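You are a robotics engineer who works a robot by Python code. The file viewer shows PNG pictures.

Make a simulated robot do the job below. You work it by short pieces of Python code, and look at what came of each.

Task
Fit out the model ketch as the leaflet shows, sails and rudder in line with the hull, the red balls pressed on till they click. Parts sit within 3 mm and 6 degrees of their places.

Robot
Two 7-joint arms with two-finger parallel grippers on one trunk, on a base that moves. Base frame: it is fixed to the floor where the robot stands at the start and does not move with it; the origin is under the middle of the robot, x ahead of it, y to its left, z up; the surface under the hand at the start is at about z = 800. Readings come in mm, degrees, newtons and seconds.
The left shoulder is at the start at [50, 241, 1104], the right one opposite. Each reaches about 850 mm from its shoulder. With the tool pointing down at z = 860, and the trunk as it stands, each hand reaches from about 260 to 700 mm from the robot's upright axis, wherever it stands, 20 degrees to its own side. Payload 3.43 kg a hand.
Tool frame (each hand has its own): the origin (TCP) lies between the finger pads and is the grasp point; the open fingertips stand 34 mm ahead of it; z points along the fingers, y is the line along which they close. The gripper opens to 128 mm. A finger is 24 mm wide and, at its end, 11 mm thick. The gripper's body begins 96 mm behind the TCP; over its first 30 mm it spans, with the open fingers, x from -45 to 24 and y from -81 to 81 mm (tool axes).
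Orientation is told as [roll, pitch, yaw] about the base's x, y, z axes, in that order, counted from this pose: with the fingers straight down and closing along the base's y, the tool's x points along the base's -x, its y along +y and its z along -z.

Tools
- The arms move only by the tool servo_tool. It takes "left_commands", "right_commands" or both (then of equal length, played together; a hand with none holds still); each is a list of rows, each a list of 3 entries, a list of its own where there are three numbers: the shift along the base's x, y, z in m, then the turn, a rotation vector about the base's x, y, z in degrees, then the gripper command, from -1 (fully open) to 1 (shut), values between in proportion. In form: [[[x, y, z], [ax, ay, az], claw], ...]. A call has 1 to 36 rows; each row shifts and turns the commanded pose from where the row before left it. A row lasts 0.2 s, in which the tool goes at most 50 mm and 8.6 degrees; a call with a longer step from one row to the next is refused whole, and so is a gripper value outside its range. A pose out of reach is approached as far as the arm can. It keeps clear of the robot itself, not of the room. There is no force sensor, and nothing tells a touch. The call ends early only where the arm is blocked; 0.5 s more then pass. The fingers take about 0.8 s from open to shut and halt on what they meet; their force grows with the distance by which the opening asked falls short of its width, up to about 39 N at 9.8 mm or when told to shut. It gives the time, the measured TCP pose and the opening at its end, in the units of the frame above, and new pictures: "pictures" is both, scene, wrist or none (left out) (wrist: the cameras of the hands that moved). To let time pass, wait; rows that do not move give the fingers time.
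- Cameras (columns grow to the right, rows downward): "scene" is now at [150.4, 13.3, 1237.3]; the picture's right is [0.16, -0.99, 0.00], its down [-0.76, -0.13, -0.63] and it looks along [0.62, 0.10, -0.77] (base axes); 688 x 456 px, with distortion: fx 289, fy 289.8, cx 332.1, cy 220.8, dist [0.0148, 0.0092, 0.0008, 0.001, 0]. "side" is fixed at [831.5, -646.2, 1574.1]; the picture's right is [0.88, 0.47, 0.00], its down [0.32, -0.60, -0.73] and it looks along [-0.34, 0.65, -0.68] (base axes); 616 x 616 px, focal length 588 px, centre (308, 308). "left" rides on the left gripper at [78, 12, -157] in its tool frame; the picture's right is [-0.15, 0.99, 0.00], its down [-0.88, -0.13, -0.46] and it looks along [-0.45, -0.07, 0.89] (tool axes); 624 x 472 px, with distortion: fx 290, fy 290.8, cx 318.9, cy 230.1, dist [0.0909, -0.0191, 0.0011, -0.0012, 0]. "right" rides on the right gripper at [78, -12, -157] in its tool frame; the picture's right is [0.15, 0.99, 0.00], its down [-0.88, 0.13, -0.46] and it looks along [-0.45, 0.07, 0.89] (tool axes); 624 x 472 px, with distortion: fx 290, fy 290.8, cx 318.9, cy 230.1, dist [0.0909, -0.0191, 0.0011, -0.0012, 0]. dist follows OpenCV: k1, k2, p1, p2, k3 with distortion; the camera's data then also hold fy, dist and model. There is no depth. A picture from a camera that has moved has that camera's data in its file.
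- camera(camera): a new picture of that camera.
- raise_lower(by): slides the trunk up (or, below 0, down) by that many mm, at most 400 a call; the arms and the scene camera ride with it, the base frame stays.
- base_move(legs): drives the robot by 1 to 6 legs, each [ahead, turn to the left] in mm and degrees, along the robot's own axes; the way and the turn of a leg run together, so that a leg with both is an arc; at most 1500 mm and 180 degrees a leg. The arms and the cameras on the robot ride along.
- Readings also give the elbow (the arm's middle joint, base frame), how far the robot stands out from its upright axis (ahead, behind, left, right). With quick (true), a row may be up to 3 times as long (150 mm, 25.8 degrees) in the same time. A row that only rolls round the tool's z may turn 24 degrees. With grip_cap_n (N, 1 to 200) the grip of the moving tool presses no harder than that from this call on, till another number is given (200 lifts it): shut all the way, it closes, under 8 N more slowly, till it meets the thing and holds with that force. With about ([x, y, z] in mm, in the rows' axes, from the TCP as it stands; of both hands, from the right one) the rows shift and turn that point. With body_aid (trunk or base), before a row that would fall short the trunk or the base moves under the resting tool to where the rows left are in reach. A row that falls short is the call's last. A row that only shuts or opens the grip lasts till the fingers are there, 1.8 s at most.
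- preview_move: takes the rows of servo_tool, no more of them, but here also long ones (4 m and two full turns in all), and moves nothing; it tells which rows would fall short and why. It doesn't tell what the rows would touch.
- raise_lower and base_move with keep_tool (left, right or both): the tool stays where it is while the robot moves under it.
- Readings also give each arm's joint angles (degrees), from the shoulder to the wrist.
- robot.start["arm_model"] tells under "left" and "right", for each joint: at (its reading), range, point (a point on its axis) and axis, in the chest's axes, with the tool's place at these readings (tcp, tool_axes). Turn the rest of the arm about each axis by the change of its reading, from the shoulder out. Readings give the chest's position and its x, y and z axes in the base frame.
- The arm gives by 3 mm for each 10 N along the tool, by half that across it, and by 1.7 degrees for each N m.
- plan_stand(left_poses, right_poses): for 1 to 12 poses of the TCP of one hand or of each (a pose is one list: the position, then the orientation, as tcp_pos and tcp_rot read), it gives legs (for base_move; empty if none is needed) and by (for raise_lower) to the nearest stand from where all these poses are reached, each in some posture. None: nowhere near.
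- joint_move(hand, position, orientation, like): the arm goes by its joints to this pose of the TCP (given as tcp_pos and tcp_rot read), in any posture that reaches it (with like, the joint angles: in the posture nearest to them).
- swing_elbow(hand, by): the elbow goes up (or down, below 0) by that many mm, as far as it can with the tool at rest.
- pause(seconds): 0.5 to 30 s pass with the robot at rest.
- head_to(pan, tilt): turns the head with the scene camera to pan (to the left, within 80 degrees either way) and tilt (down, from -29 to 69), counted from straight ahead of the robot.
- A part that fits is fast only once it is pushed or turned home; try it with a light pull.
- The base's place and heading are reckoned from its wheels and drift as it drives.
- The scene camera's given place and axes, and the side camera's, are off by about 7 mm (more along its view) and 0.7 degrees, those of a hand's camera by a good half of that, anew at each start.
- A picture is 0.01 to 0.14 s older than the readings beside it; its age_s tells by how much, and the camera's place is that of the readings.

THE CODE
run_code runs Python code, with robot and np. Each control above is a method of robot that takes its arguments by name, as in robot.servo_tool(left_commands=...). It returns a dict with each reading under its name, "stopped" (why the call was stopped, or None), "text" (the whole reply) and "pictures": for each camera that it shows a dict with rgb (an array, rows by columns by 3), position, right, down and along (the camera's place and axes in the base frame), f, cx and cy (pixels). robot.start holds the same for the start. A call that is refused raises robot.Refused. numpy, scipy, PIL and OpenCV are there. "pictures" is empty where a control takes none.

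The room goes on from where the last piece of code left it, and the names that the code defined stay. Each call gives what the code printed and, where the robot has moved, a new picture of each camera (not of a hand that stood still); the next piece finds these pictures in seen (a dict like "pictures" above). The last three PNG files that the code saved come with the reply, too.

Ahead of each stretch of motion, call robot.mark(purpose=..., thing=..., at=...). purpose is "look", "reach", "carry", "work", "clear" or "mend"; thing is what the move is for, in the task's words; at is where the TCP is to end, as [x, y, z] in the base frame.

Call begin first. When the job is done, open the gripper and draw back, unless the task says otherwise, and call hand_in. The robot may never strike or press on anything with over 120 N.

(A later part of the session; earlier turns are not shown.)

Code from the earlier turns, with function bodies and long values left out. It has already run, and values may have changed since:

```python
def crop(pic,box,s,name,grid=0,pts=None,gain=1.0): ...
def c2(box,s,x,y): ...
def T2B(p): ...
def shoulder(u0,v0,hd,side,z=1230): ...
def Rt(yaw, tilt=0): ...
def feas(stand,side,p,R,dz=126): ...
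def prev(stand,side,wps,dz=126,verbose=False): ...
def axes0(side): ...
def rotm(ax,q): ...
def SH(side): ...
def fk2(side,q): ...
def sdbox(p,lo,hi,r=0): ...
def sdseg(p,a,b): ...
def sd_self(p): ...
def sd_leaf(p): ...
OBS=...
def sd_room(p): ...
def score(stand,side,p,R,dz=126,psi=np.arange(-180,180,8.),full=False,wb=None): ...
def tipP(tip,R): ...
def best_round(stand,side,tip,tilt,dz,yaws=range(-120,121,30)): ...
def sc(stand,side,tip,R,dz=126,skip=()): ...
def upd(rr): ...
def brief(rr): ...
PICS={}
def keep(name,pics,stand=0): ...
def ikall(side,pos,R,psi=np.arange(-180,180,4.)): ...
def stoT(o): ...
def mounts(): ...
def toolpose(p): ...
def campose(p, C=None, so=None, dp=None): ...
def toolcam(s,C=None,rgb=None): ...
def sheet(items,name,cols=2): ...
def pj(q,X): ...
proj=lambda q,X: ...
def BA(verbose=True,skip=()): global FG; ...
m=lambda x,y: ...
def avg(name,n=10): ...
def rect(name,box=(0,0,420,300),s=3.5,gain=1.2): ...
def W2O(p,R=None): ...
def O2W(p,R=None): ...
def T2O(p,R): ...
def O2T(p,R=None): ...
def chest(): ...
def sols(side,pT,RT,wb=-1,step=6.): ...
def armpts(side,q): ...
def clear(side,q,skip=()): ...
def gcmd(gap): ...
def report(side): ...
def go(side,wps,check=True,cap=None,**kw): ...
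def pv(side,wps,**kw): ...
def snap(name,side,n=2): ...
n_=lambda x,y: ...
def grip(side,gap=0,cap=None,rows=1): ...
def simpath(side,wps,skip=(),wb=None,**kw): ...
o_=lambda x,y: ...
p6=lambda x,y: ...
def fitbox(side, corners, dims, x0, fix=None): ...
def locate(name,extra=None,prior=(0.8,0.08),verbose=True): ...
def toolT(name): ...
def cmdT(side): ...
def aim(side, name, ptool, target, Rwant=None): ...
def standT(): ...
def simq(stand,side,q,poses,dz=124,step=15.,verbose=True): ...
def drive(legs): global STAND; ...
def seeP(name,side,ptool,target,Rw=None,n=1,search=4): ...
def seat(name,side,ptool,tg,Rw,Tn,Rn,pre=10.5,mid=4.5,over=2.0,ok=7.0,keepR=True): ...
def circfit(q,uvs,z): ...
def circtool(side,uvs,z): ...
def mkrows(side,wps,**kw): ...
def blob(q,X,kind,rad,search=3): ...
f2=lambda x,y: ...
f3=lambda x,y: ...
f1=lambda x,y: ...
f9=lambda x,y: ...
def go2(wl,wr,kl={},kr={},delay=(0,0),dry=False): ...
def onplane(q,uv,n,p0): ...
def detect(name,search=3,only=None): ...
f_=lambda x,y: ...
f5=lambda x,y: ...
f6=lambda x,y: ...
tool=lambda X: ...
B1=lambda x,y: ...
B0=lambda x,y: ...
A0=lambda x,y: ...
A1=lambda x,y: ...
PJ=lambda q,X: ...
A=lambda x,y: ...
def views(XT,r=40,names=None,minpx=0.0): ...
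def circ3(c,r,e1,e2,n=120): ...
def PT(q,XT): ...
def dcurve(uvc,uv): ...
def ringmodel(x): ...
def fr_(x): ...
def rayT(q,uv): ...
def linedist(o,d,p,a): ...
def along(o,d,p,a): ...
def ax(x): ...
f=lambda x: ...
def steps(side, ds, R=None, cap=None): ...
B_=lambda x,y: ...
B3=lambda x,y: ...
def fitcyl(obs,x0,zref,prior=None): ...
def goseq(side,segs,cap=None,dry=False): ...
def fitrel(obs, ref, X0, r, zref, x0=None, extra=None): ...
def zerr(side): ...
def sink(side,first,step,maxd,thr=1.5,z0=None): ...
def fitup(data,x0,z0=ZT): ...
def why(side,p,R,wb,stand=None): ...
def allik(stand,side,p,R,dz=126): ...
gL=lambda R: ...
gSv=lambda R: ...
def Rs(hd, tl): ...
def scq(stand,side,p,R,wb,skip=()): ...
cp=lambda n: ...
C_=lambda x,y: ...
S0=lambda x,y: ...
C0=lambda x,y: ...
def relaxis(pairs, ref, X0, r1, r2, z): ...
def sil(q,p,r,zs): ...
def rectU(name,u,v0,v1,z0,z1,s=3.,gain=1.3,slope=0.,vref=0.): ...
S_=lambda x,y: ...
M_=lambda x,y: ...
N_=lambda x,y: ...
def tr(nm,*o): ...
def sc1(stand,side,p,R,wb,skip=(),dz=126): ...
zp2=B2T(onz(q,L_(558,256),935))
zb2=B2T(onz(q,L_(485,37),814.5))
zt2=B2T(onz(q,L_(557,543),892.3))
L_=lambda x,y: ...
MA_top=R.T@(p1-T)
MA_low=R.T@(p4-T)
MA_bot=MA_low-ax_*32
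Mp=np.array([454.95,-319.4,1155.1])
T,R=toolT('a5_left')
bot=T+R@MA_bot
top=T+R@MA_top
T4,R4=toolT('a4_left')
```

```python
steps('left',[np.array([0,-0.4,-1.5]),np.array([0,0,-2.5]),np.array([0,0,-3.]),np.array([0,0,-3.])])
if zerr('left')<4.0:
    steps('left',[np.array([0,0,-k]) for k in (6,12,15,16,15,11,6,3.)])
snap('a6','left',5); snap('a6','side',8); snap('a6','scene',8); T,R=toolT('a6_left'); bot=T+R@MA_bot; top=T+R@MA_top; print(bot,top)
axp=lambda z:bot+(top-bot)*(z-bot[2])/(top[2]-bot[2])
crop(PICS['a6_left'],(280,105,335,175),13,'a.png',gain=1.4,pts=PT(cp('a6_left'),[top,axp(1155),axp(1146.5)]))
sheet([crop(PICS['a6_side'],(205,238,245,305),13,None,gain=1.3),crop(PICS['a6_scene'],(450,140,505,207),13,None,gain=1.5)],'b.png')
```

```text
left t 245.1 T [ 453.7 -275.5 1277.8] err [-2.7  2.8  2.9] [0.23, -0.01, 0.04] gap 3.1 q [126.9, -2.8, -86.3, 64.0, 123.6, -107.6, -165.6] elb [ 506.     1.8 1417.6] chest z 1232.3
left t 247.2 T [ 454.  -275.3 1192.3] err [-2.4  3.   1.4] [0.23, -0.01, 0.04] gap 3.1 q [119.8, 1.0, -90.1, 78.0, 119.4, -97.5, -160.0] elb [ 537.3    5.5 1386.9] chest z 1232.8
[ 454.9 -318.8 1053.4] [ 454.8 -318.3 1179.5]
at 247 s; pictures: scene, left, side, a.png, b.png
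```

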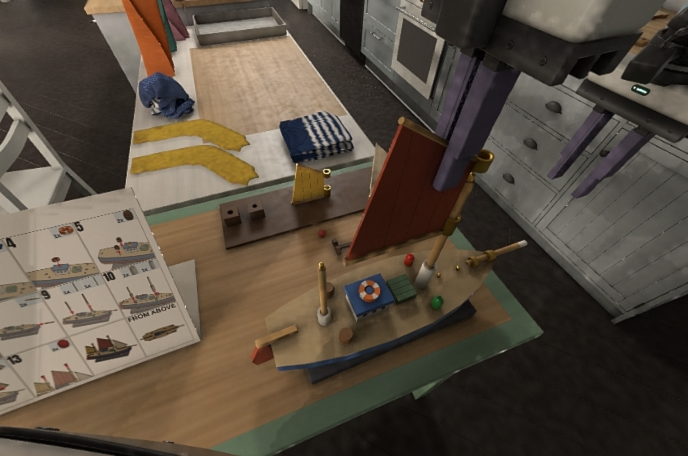

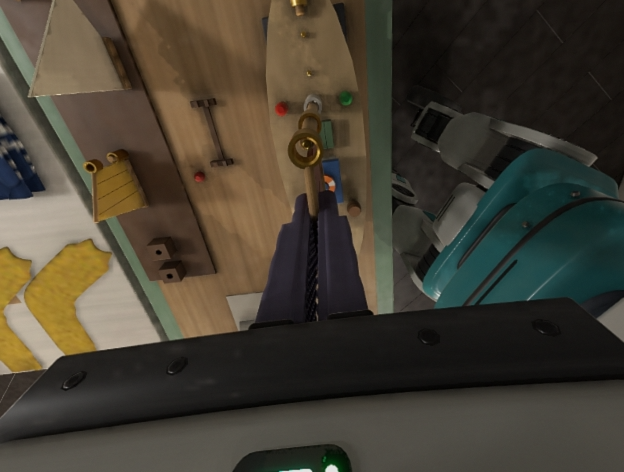

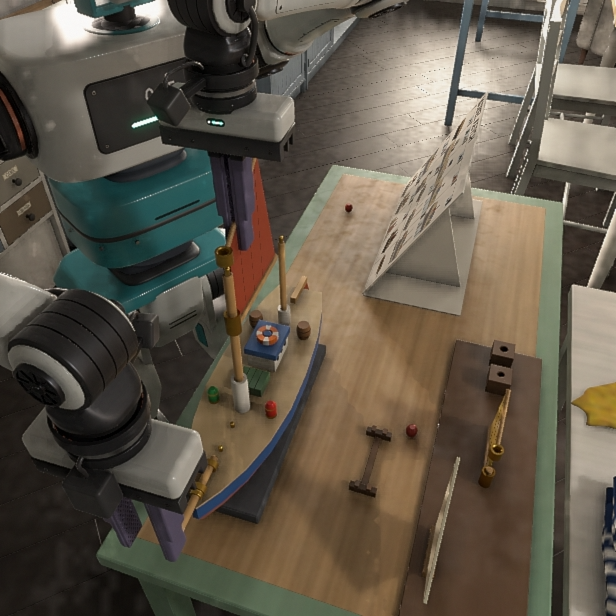

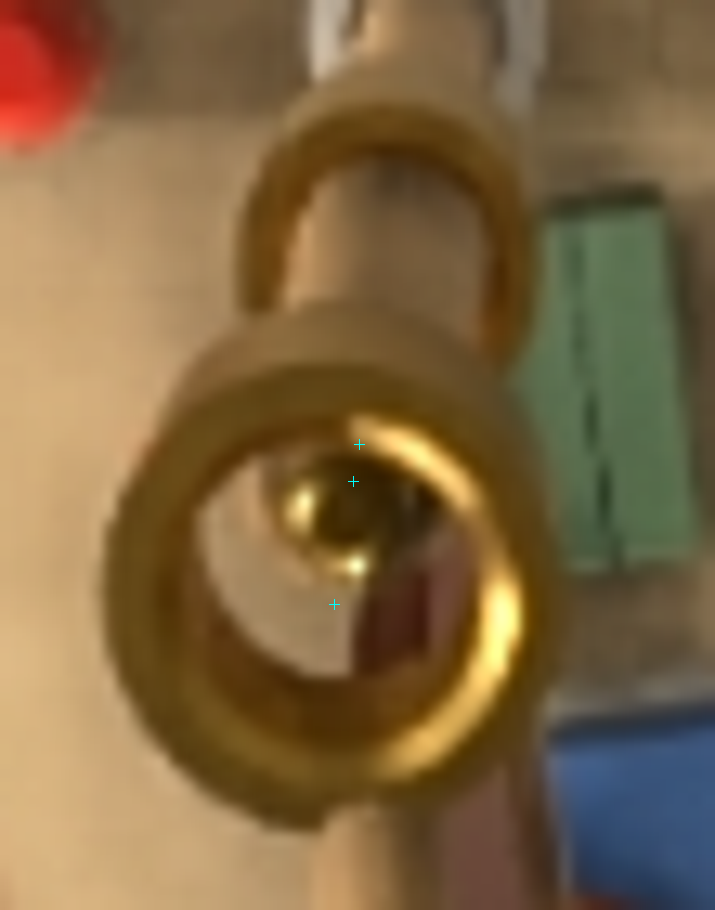

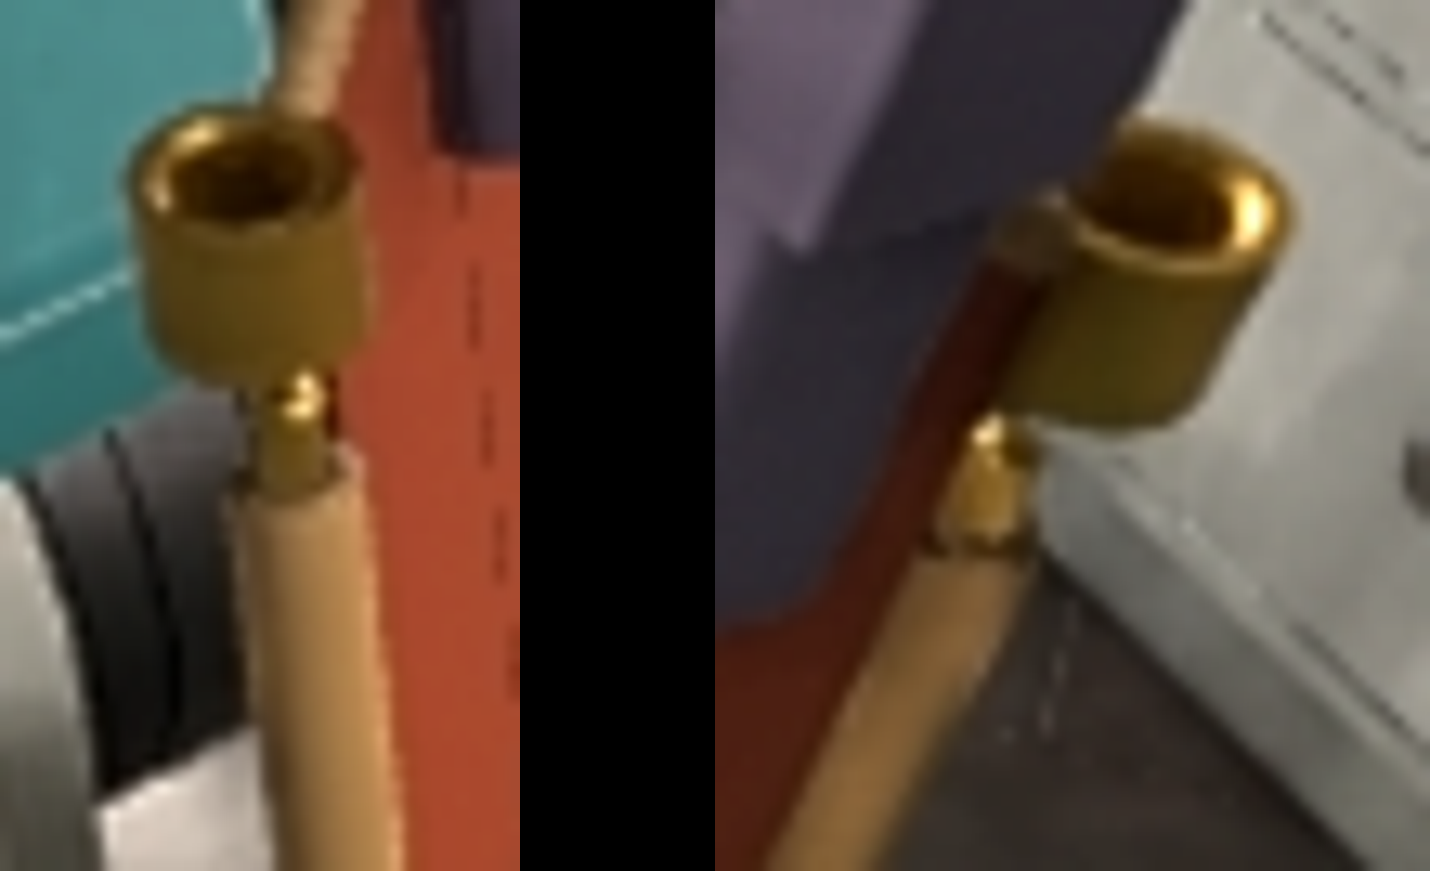

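```python
steps('left',[np.array([0.1,0.3,-3.]),np.array([0,0,-4.]),np.array([0,0,-4.]),np.array([0,0,-3.]),np.array([0,0,-2.5]),np.array([0,0,-2.5]),np.array([0,0,-2.5]),np.array([0,0,-2.5])])
snap('a7','left',4); snap('a7','side',6); T,R=toolT('a7_left'); bot=T+R@MA_bot; top=T+R@MA_top; print(bot,top)
sheet([crop(PICS['a7_left'],(280,105,335,175),13,None,gain=1.4,pts=PT(cp('a7_left'),[top,T+R@MA_low])),crop(PICS['a7_side'],(205,245,245,315),13,None,gain=1.3)],'a.png')
```

```text
left t 249.2 T [ 454.8 -275.9 1169.4] err [-1.7  2.   2.5] [0.03, 0.09, 0.05] gap 3.1 q [118.4, 1.9, -92.0, 80.8, 118.4, -94.3, -159.3] elb [ 541.1    7.2 1378.5] chest z 1232.0
[ 455.8 -319.4 1030.4] [ 455.9 -318.3 1156.5]
at 249 s; pictures: scene, left, side, a.png
```

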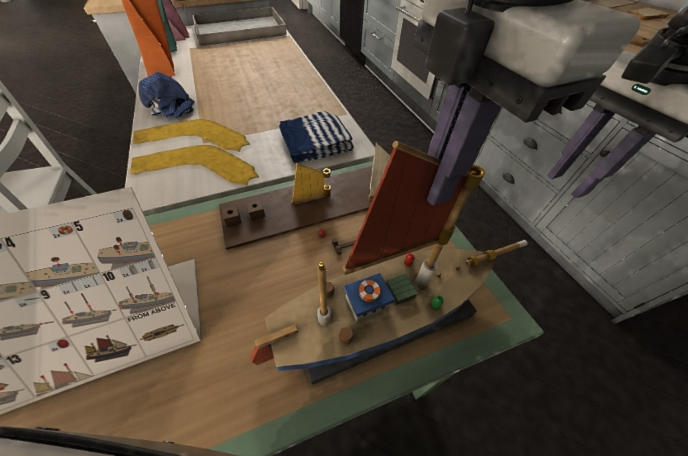

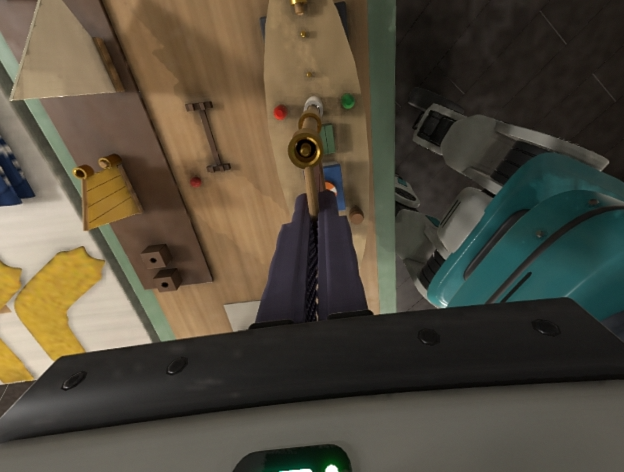

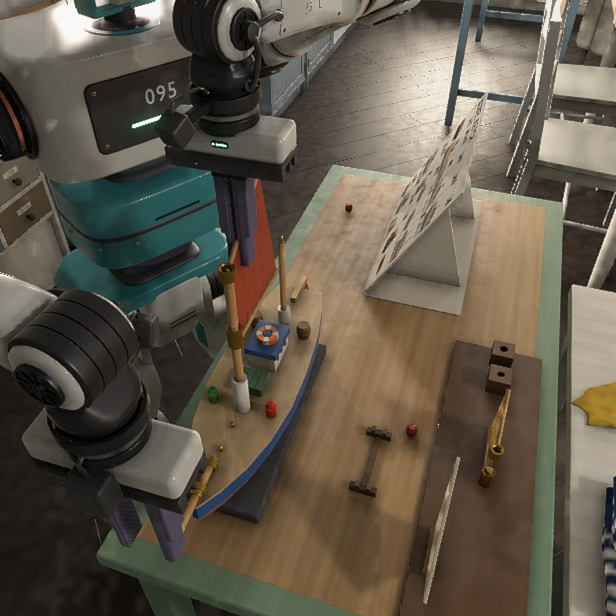

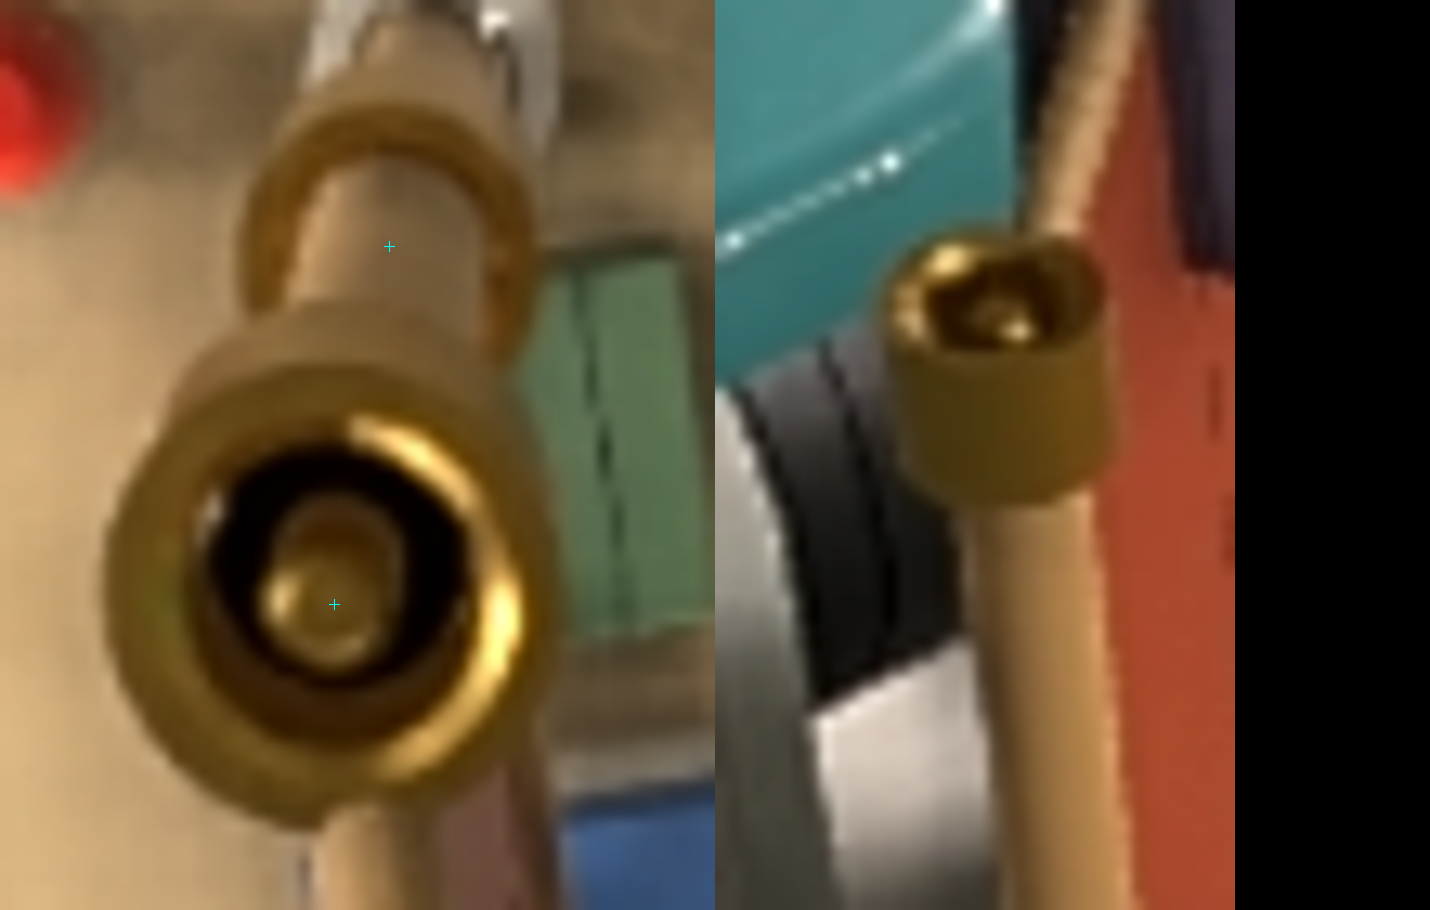

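```python
steps('left',[np.array([du,dv,-k]) for du,dv,k in ((-0.3,-0.2,5),(-0.3,-0.2,10),(0,0,12),(0,0,12),(0,0,10),(0,0,7),(0,0,5),(0,0,3),(0,0,1.5))])
snap('a8','left',4); snap('a8','side',6); snap('a8','scene',6); T,R=toolT('a8_left'); bot=T+R@MA_bot; top=T+R@MA_top; print(bot,top,np.degrees(np.arctan2(-R[1,0],-R[0,0])))
crop(PICS['a8_side'],(195,240,315,430),5,'a.png',gain=1.3)
crop(PICS['a8_scene'],(300,150,500,330),5,'b.png',gain=1.3)
```

```text
left t 251.3 T [ 454.9 -276.3 1103.8] err [-1.   2.1  2.4] [0.03, -0.01, 0.04] gap 3.1 q [112.9, 2.4, -96.3, 86.7, 113.4, -87.4, -156.4] elb [ 554.     3.8 1351.4] chest z 1232.5
[ 455.5 -319.8  964.8] [ 455.4 -318.8 1090.9] 90.34035282056207
at 251 s; pictures: scene, left, side, a.png, b.png
```

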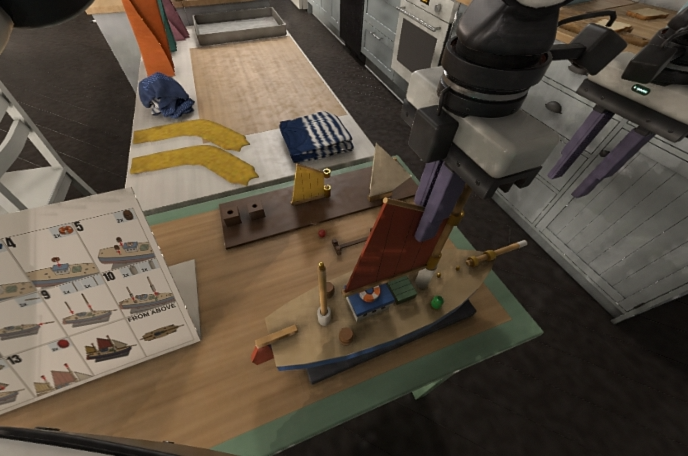

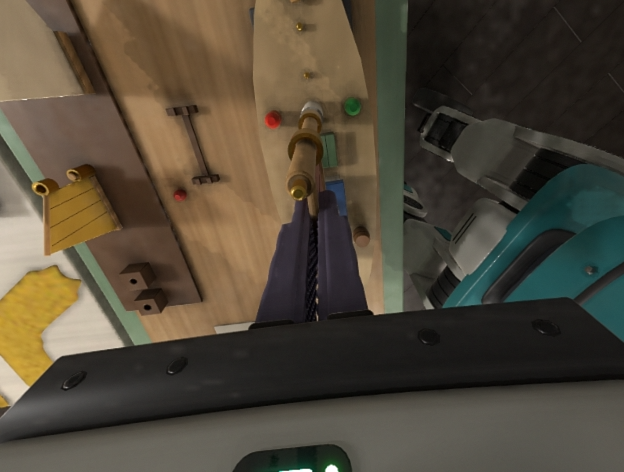

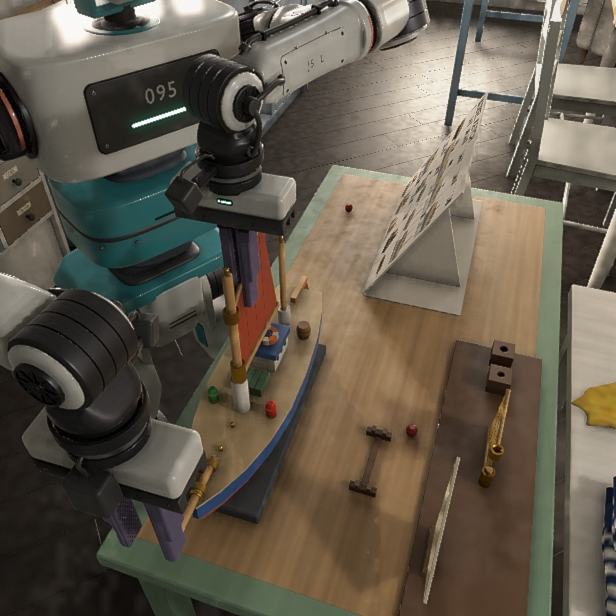

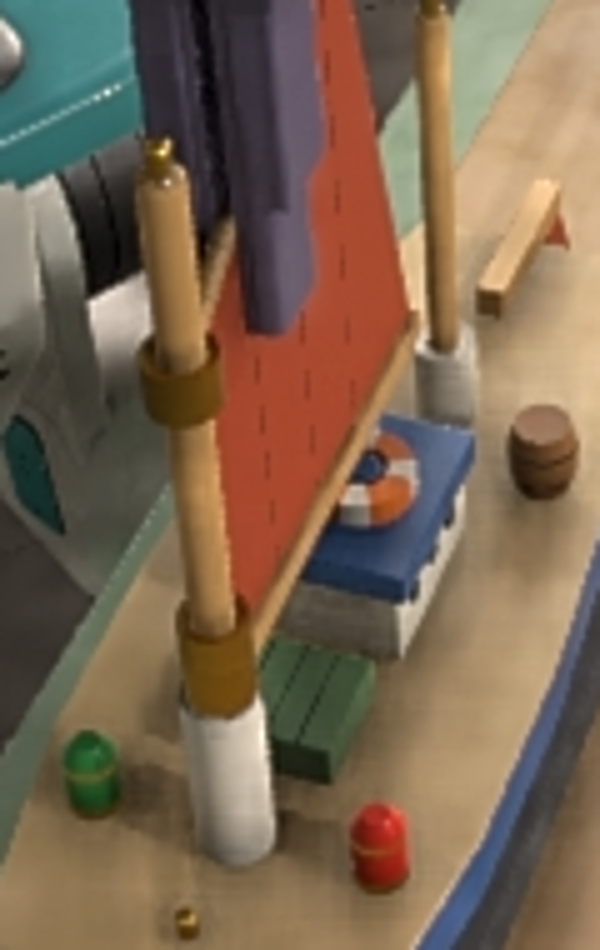

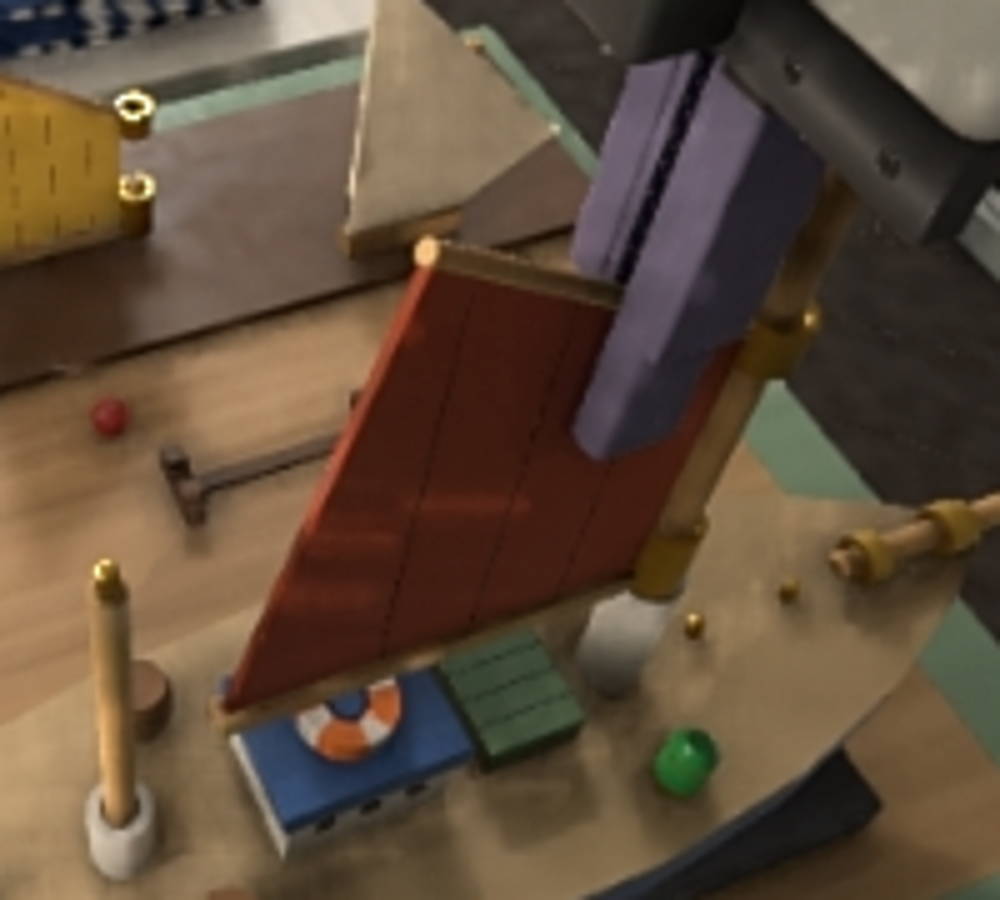

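```python
steps('left',[np.array([-0.2,0,-1.2]),np.array([0,0,-1.0])])
Tc,Rc_=cmdT('left')
robot.mark(purpose='clear',thing='red main sail',at=W2O(T2B(Tc+[0,2,100])).tolist())
if zerr('left')>3.2: grip('left',24)
snap('a9','left',4); snap('a9','side',6); snap('a9','scene',6)
sheet([crop(PICS['a8_side'],(195,240,315,430),5,None,gain=1.3),crop(PICS['a9_side'],(195,240,315,430),5,None,gain=1.3)],'a.png')
T,R=toolT('a9_left'); crop(PICS['a9_left'],(250,80,390,330),4,'b.png',gain=1.4,pts=PT(cp('a9_left'),[(454.7,-280,1112),(454.5,-240,1137),(454.4,-211,1154),(454.3,-170,974)]))
```

```text
left t 252.0 T [ 454.4 -276.1 1103.5] err [-1.3  2.3  4.3] [-0.17, -0.21, 0.04] gap 3.1 q [112.9, 2.4, -96.2, 86.9, 113.2, -87.3, -156.1] elb [ 554.     3.8 1351.4] chest z 1232.5
left t 252.9 T [ 453.7 -275.9 1100.6] err [-2.   2.5  1.4] [0.53, 0.09, 0.05] gap 24.2 q [112.5, 2.1, -96.4, 86.3, 113.4, -87.6, -156.5] elb [ 555.4   -0.9 1348.9] chest z 1232.4
at 253 s; pictures: scene, left, side, a.png, b.png
```

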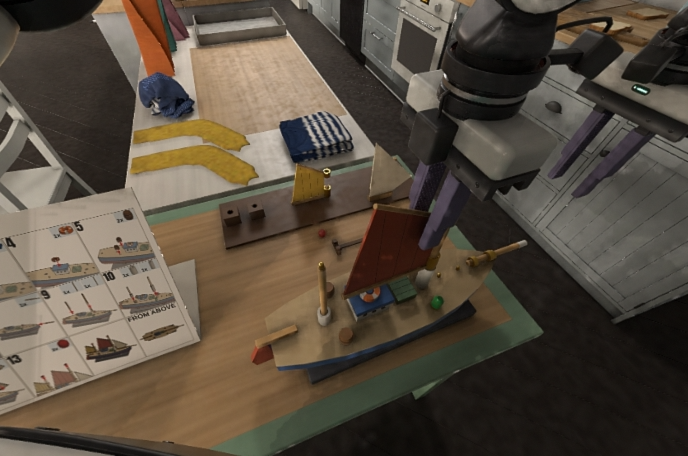

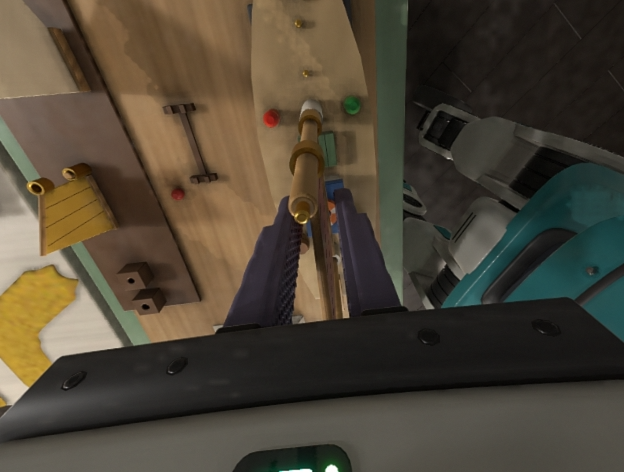

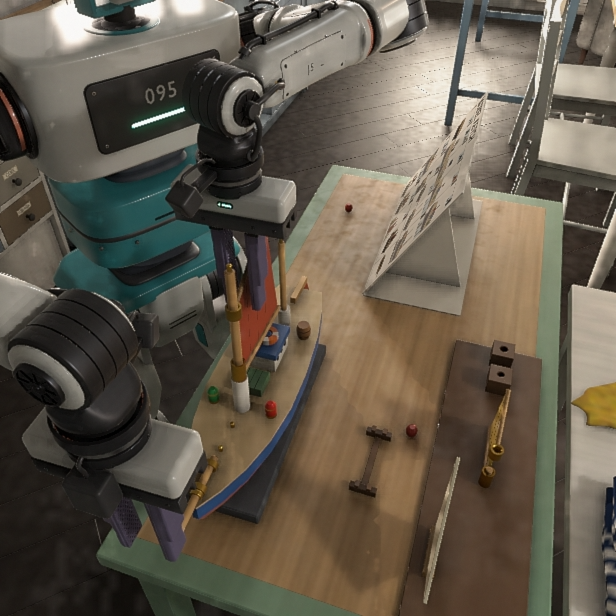

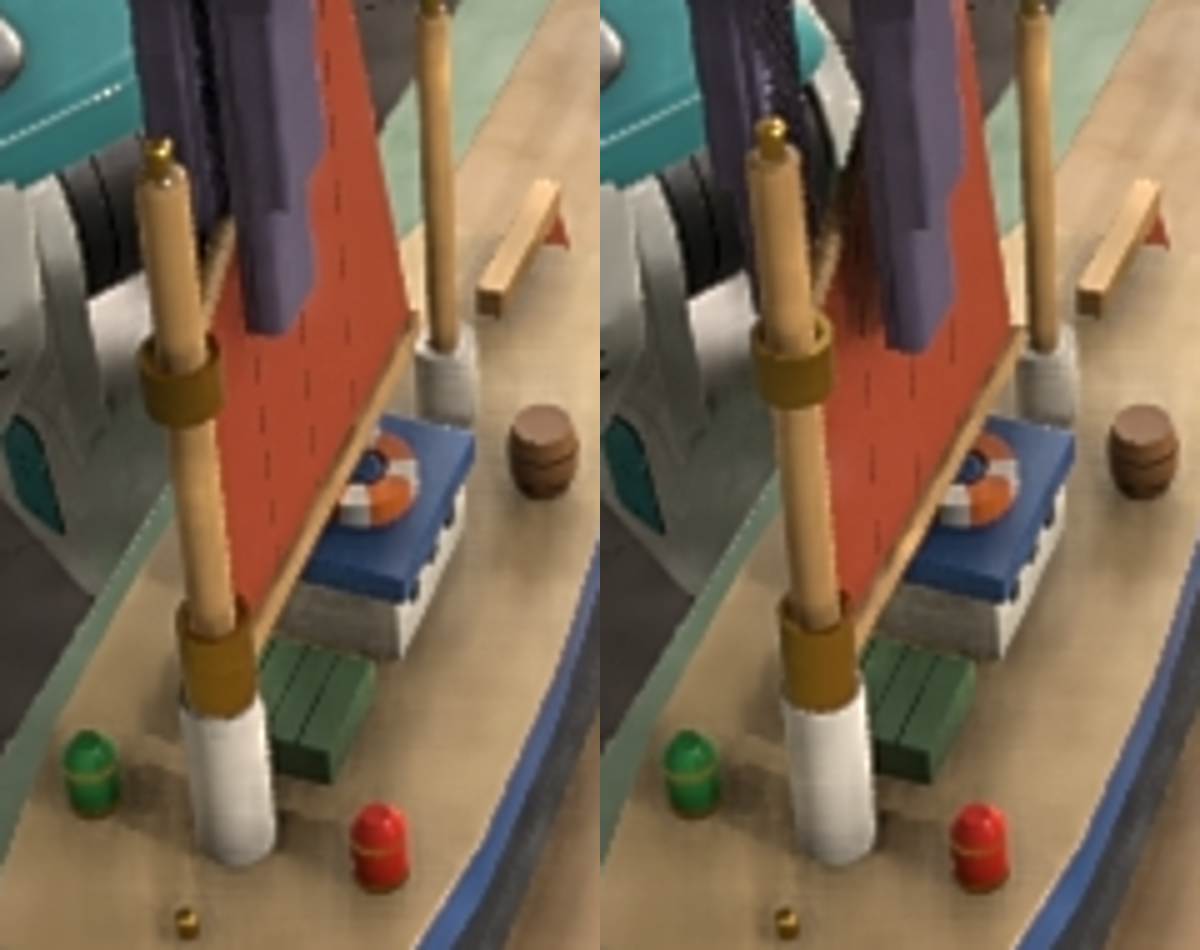

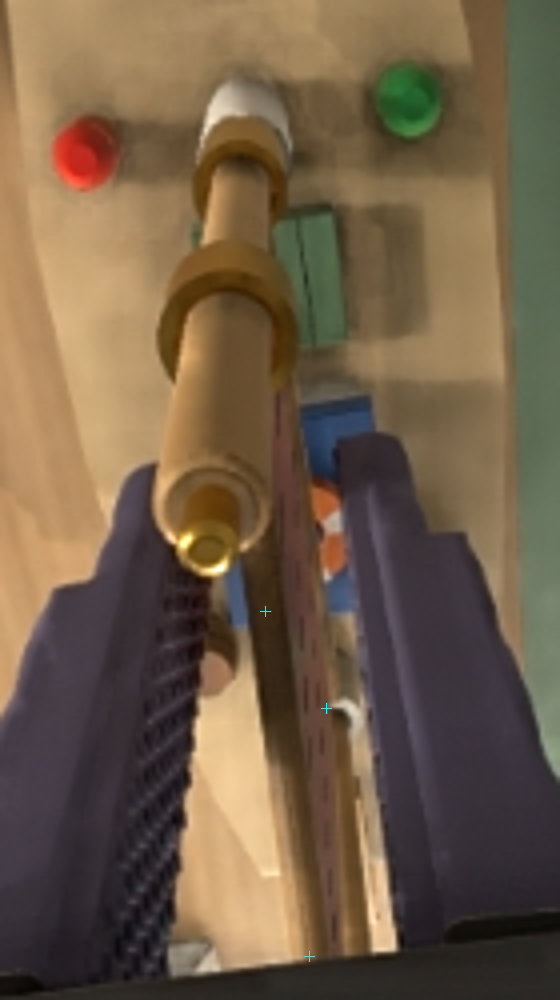

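```python
OBS.pop('main',None)
OBS['mainP']=lambda p:sdbox(p,(449,-325,965),(461,-165,1156))
Tc,Rc_=cmdT('left'); off=np.array([-1.5,2.6,2.5])
for tl,gv in ((13,-233),(15,-233),(17,-234)):
    Rp=Rt(-90,tl); gB=np.array([806.4,gv,903.]); pl=np.array([453.9,-139.6+(gv+271.5),903+129.5])
    print(tl,why('left',gB-off,Rp,-1),'|',why('left',pl-off,Rp,-1),'|',why('left',pl-off+[0,0,150],Rp,-1))
    wl=[(Tc+[0,0,100],Rc_),(np.array([590,-235,1190.]),Rt(-200)),(np.array([740,-200,1060.]),Rt(-110,tl)),(gB-off-Rp[:,2]*62,Rp),(gB-off,Rp),(gB-off+[0,0,50],Rp),(np.array([600,-110,1190.]),Rp),(pl-off+[0,0,150],Rp),(pl-off-[0,0,3],Rp)]
    rows,end,g=mkrows('left',wl,v=100,w=20,blend=0); print(len(rows),robot.preview_move(left_commands=rows)['text'])
```

```text
13 3 {'jm': 4, 'cs': 42, 'cr': 120, 'hs': 54} q[72, -3, -1, 17, 11, -82, -56] | 16 {'jm': 17, 'cs': 82, 'cr': 42, 'hs': 43} q[64, 35, -57, 138, 80, -106, 35] | 35 {'jm': 40, 'cs': 68, 'cr': 175, 'hs': 35} q[101, 36, -61, 127, 112, -102, 37]
20 every row is in reach
15 23 {'jm': 24, 'cs': 42, 'cr': 110, 'hs': 53} q[69, -3, -1, 24, 12, -84, -57] | 12 {'jm': 13, 'cs': 83, 'cr': 42, 'hs': 48} q[63, 36, -57, 140, 79, -105, 34] | 34 {'jm': 45, 'cs': 68, 'cr': 175, 'hs': 34} q[101, 38, -60, 128, 111, -100, 37]
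20 every row is in reach
17 35 {'jm': 36, 'cs': 43, 'cr': 103, 'hs': 52} q[66, -2, -1, 28, 14, -85, -57] | 9 {'jm': 9, 'cs': 81, 'cr': 37, 'hs': 51} q[55, 33, -49, 141, 75, -110, 32] | 34 {'jm': 44, 'cs': 68, 'cr': 174, 'hs': 34} q[101, 39, -60, 129, 111, -98, 36]
20 every row is in reach
at 253 s; pictures: scene, side
```

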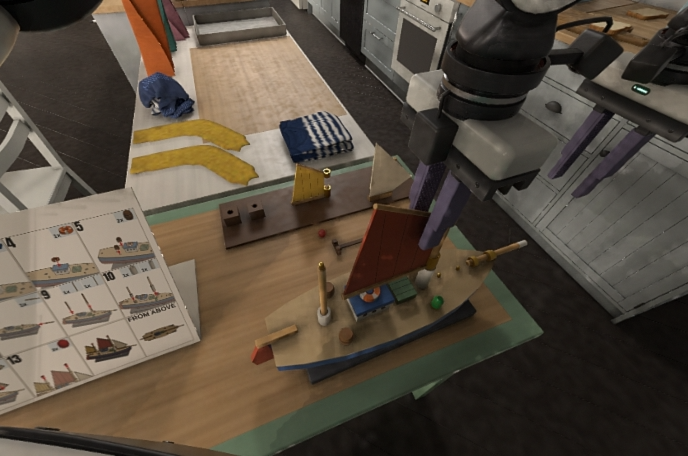

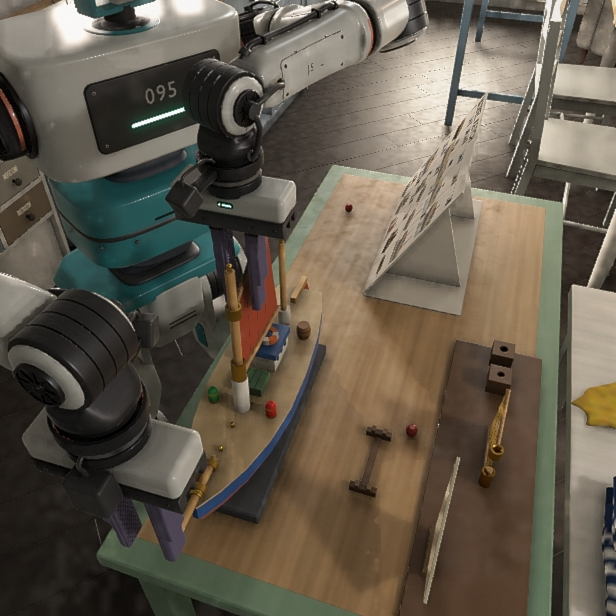

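```python
Rp=Rt(-90+-0.3,15.5); gB=np.array([806.4,-233,903.])
wl=[(Tc+[0,0,112],Rc_),(np.array([590,-235,1200.]),Rt(-205)),(np.array([735,-195,1070.]),Rt(-115,14)),(gB-off-Rp[:,2]*95+[-8,0,0],Rp),(gB-off-Rp[:,2]*68,Rp)]
simpath('left',wl,blend=14,skip=('mainP',))
robot.mark(purpose='reach',thing='yellow mizzen sail',at=W2O(T2B(gB)).tolist())
go('left',wl,blend=14,v=36,w=8)
snap('z1','left',5); snap('z1','side',6); snap('z1','scene',6); T,R=toolT('z1_left'); print(T)
crop(PICS['z1_left'],(240,90,420,330),4.5,'a.png',gain=1.3,pts=PT(cp('z1_left'),[zt2,zp2,zb2]))
```

```text
[ 455.7 -278.4 1120. ] [ 114.1    2.   -95.2   84.8  114.5  -89.  -157.3] mastM 64
[ 455.9 -278.3 1202.5] [ 120.6    0.5  -89.9   76.1  119.9  -98.2 -161. ] mastM 142
[ 484.9 -269.  1208.8] [ 121.1    3.5  -91.6   75.   120.2  -98.8 -151.3] mastM 148
[ 517.2 -258.5 1206.1] [ 121.     6.8  -94.    74.5  120.   -98.4 -140.3] mastM 143
[ 549.5 -248.1 1203.4] [ 120.8    9.6  -96.4   73.2  119.5  -98.1 -129.5] mastM 148
[ 581.9 -237.6 1200.7] [ 120.6   11.9  -98.7   71.2  119.   -97.9 -118.9] mastM 164
[ 608.6 -229.9 1183.3] [ 119.1   14.4 -101.5   69.9  119.5  -95.5 -108.1] mastM 179
[ 633.5 -223.  1161. ] [ 117.1   17.  -104.2   68.9  120.3  -92.3  -97.3] mastM 200
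[ 658.3 -216.2 1138.8] [ 115.    19.5 -106.6   67.7  120.9  -88.8  -86.5] mastM 218
[ 683.2 -209.3 1116.5] [ 112.8   21.9 -108.6   66.4  121.4  -85.2  -75.7] mastZ 231
[ 708.  -202.4 1094.2] [ 110.5   24.1 -110.2   64.8  121.5  -81.4  -64.8] leaf 221
[ 733.  -195.7 1071.7] [ 108.    25.9 -111.3   62.9  121.4  -77.6  -53.7] leaf 202
[ 772.4 -203.7 1025.2] [ 103.1   23.4 -114.6   55.4  121.4  -70.6  -44.5] leaf 174
[ 803.5 -213.4  980.6] [  96.9   19.  -115.5   44.8  121.6  -66.6  -40.2] miz 133
[ 808.  -217.4  966. ] [  94.6   17.  -115.2   40.6  121.9  -66.3  -42.2] miz 118
[ 808.  -217.4  966. ] [  94.6   17.  -115.2   40.6  121.9  -66.3  -42.2] miz 118
left t 258.9 T [ 805.6 -214.   969.7] err [-2.4  3.4  3.7] [-0.8, -0.09, -0.07] gap 24.2 q [96.6, 18.3, -119.2, 43.5, 125.8, -64.1, -42.6] elb [ 607.6   73.4 1257.6] chest z 1232.6
[ 806.5 -214.4  969.4]
at 259 s; pictures: scene, left, side, a.png
```

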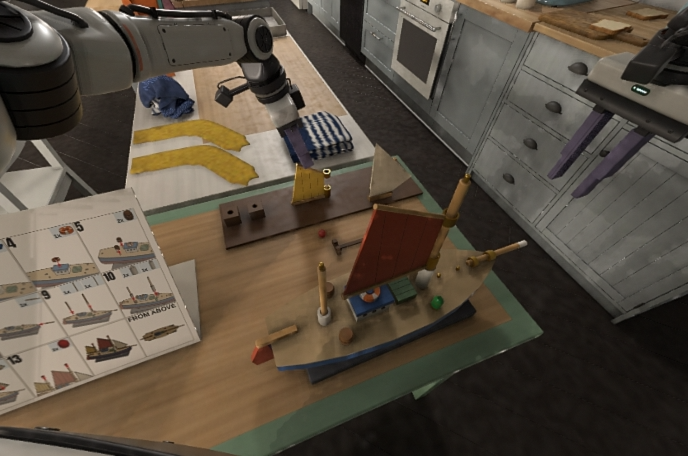

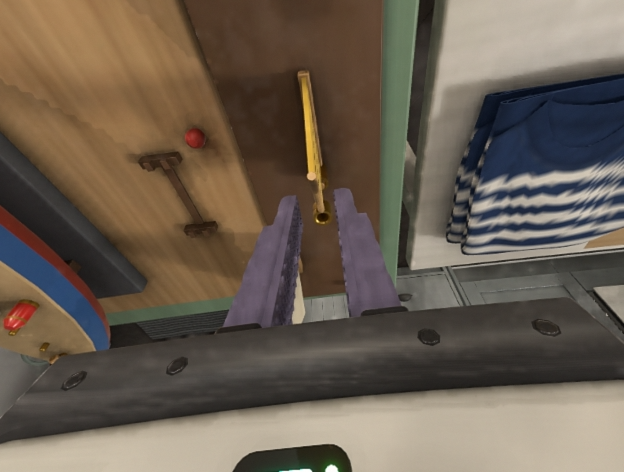

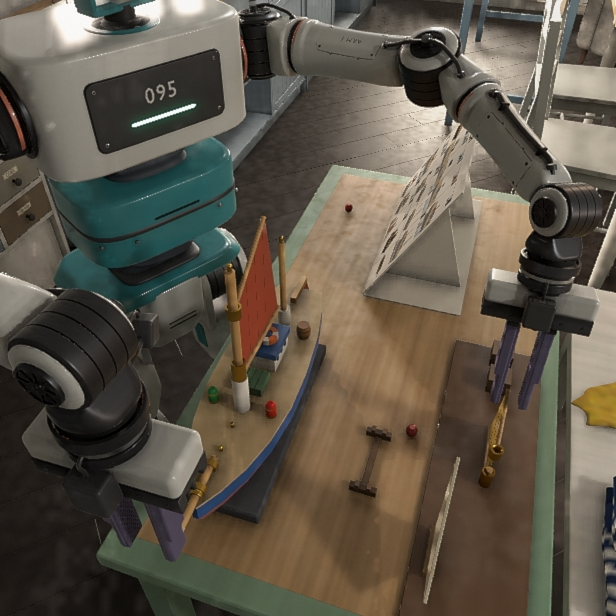

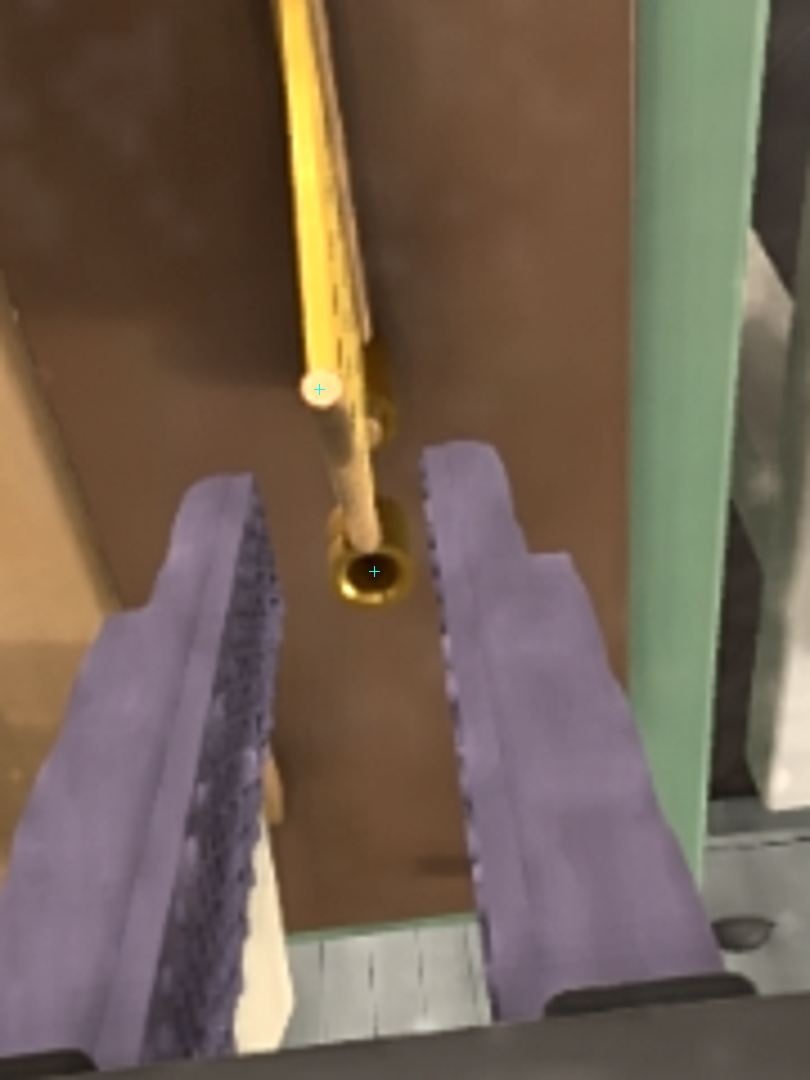

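```python
Tc,Rc_=cmdT('left')
go('left',[(Tc+(np.array([806.5,-233,903.])-T),Rc_)],v=20,blend=0)
snap('z2','left',5); snap('z2','side',8); snap('z2','scene',8); T,R=toolT('z2_left'); print(T)
crop(PICS['z2_left'],(250,50,400,300),4.5,'a.png',gain=1.3,pts=PT(cp('z2_left'),[zt2,zp2,zb2]))
sheet([crop(PICS['z2_side'],(470,420,520,495),11,None,gain=1.3),crop(PICS['z2_scene'],(285,155,345,215),13,None,gain=1.3)],'b.png')
```

```text
left t 260.4 T [ 806.4 -233.3  900.9] err [-1.6  2.7  1.3] [-0.7, 0.01, -0.19] gap 24.2 q [87.7, 10.7, -120.2, 30.2, 128.6, -61.8, -48.1] elb [ 597.5   30.7 1208.8] chest z 1230.5
[ 806.3 -234.1  901.7]
at 260 s; pictures: scene, left, side, a.png, b.png
```

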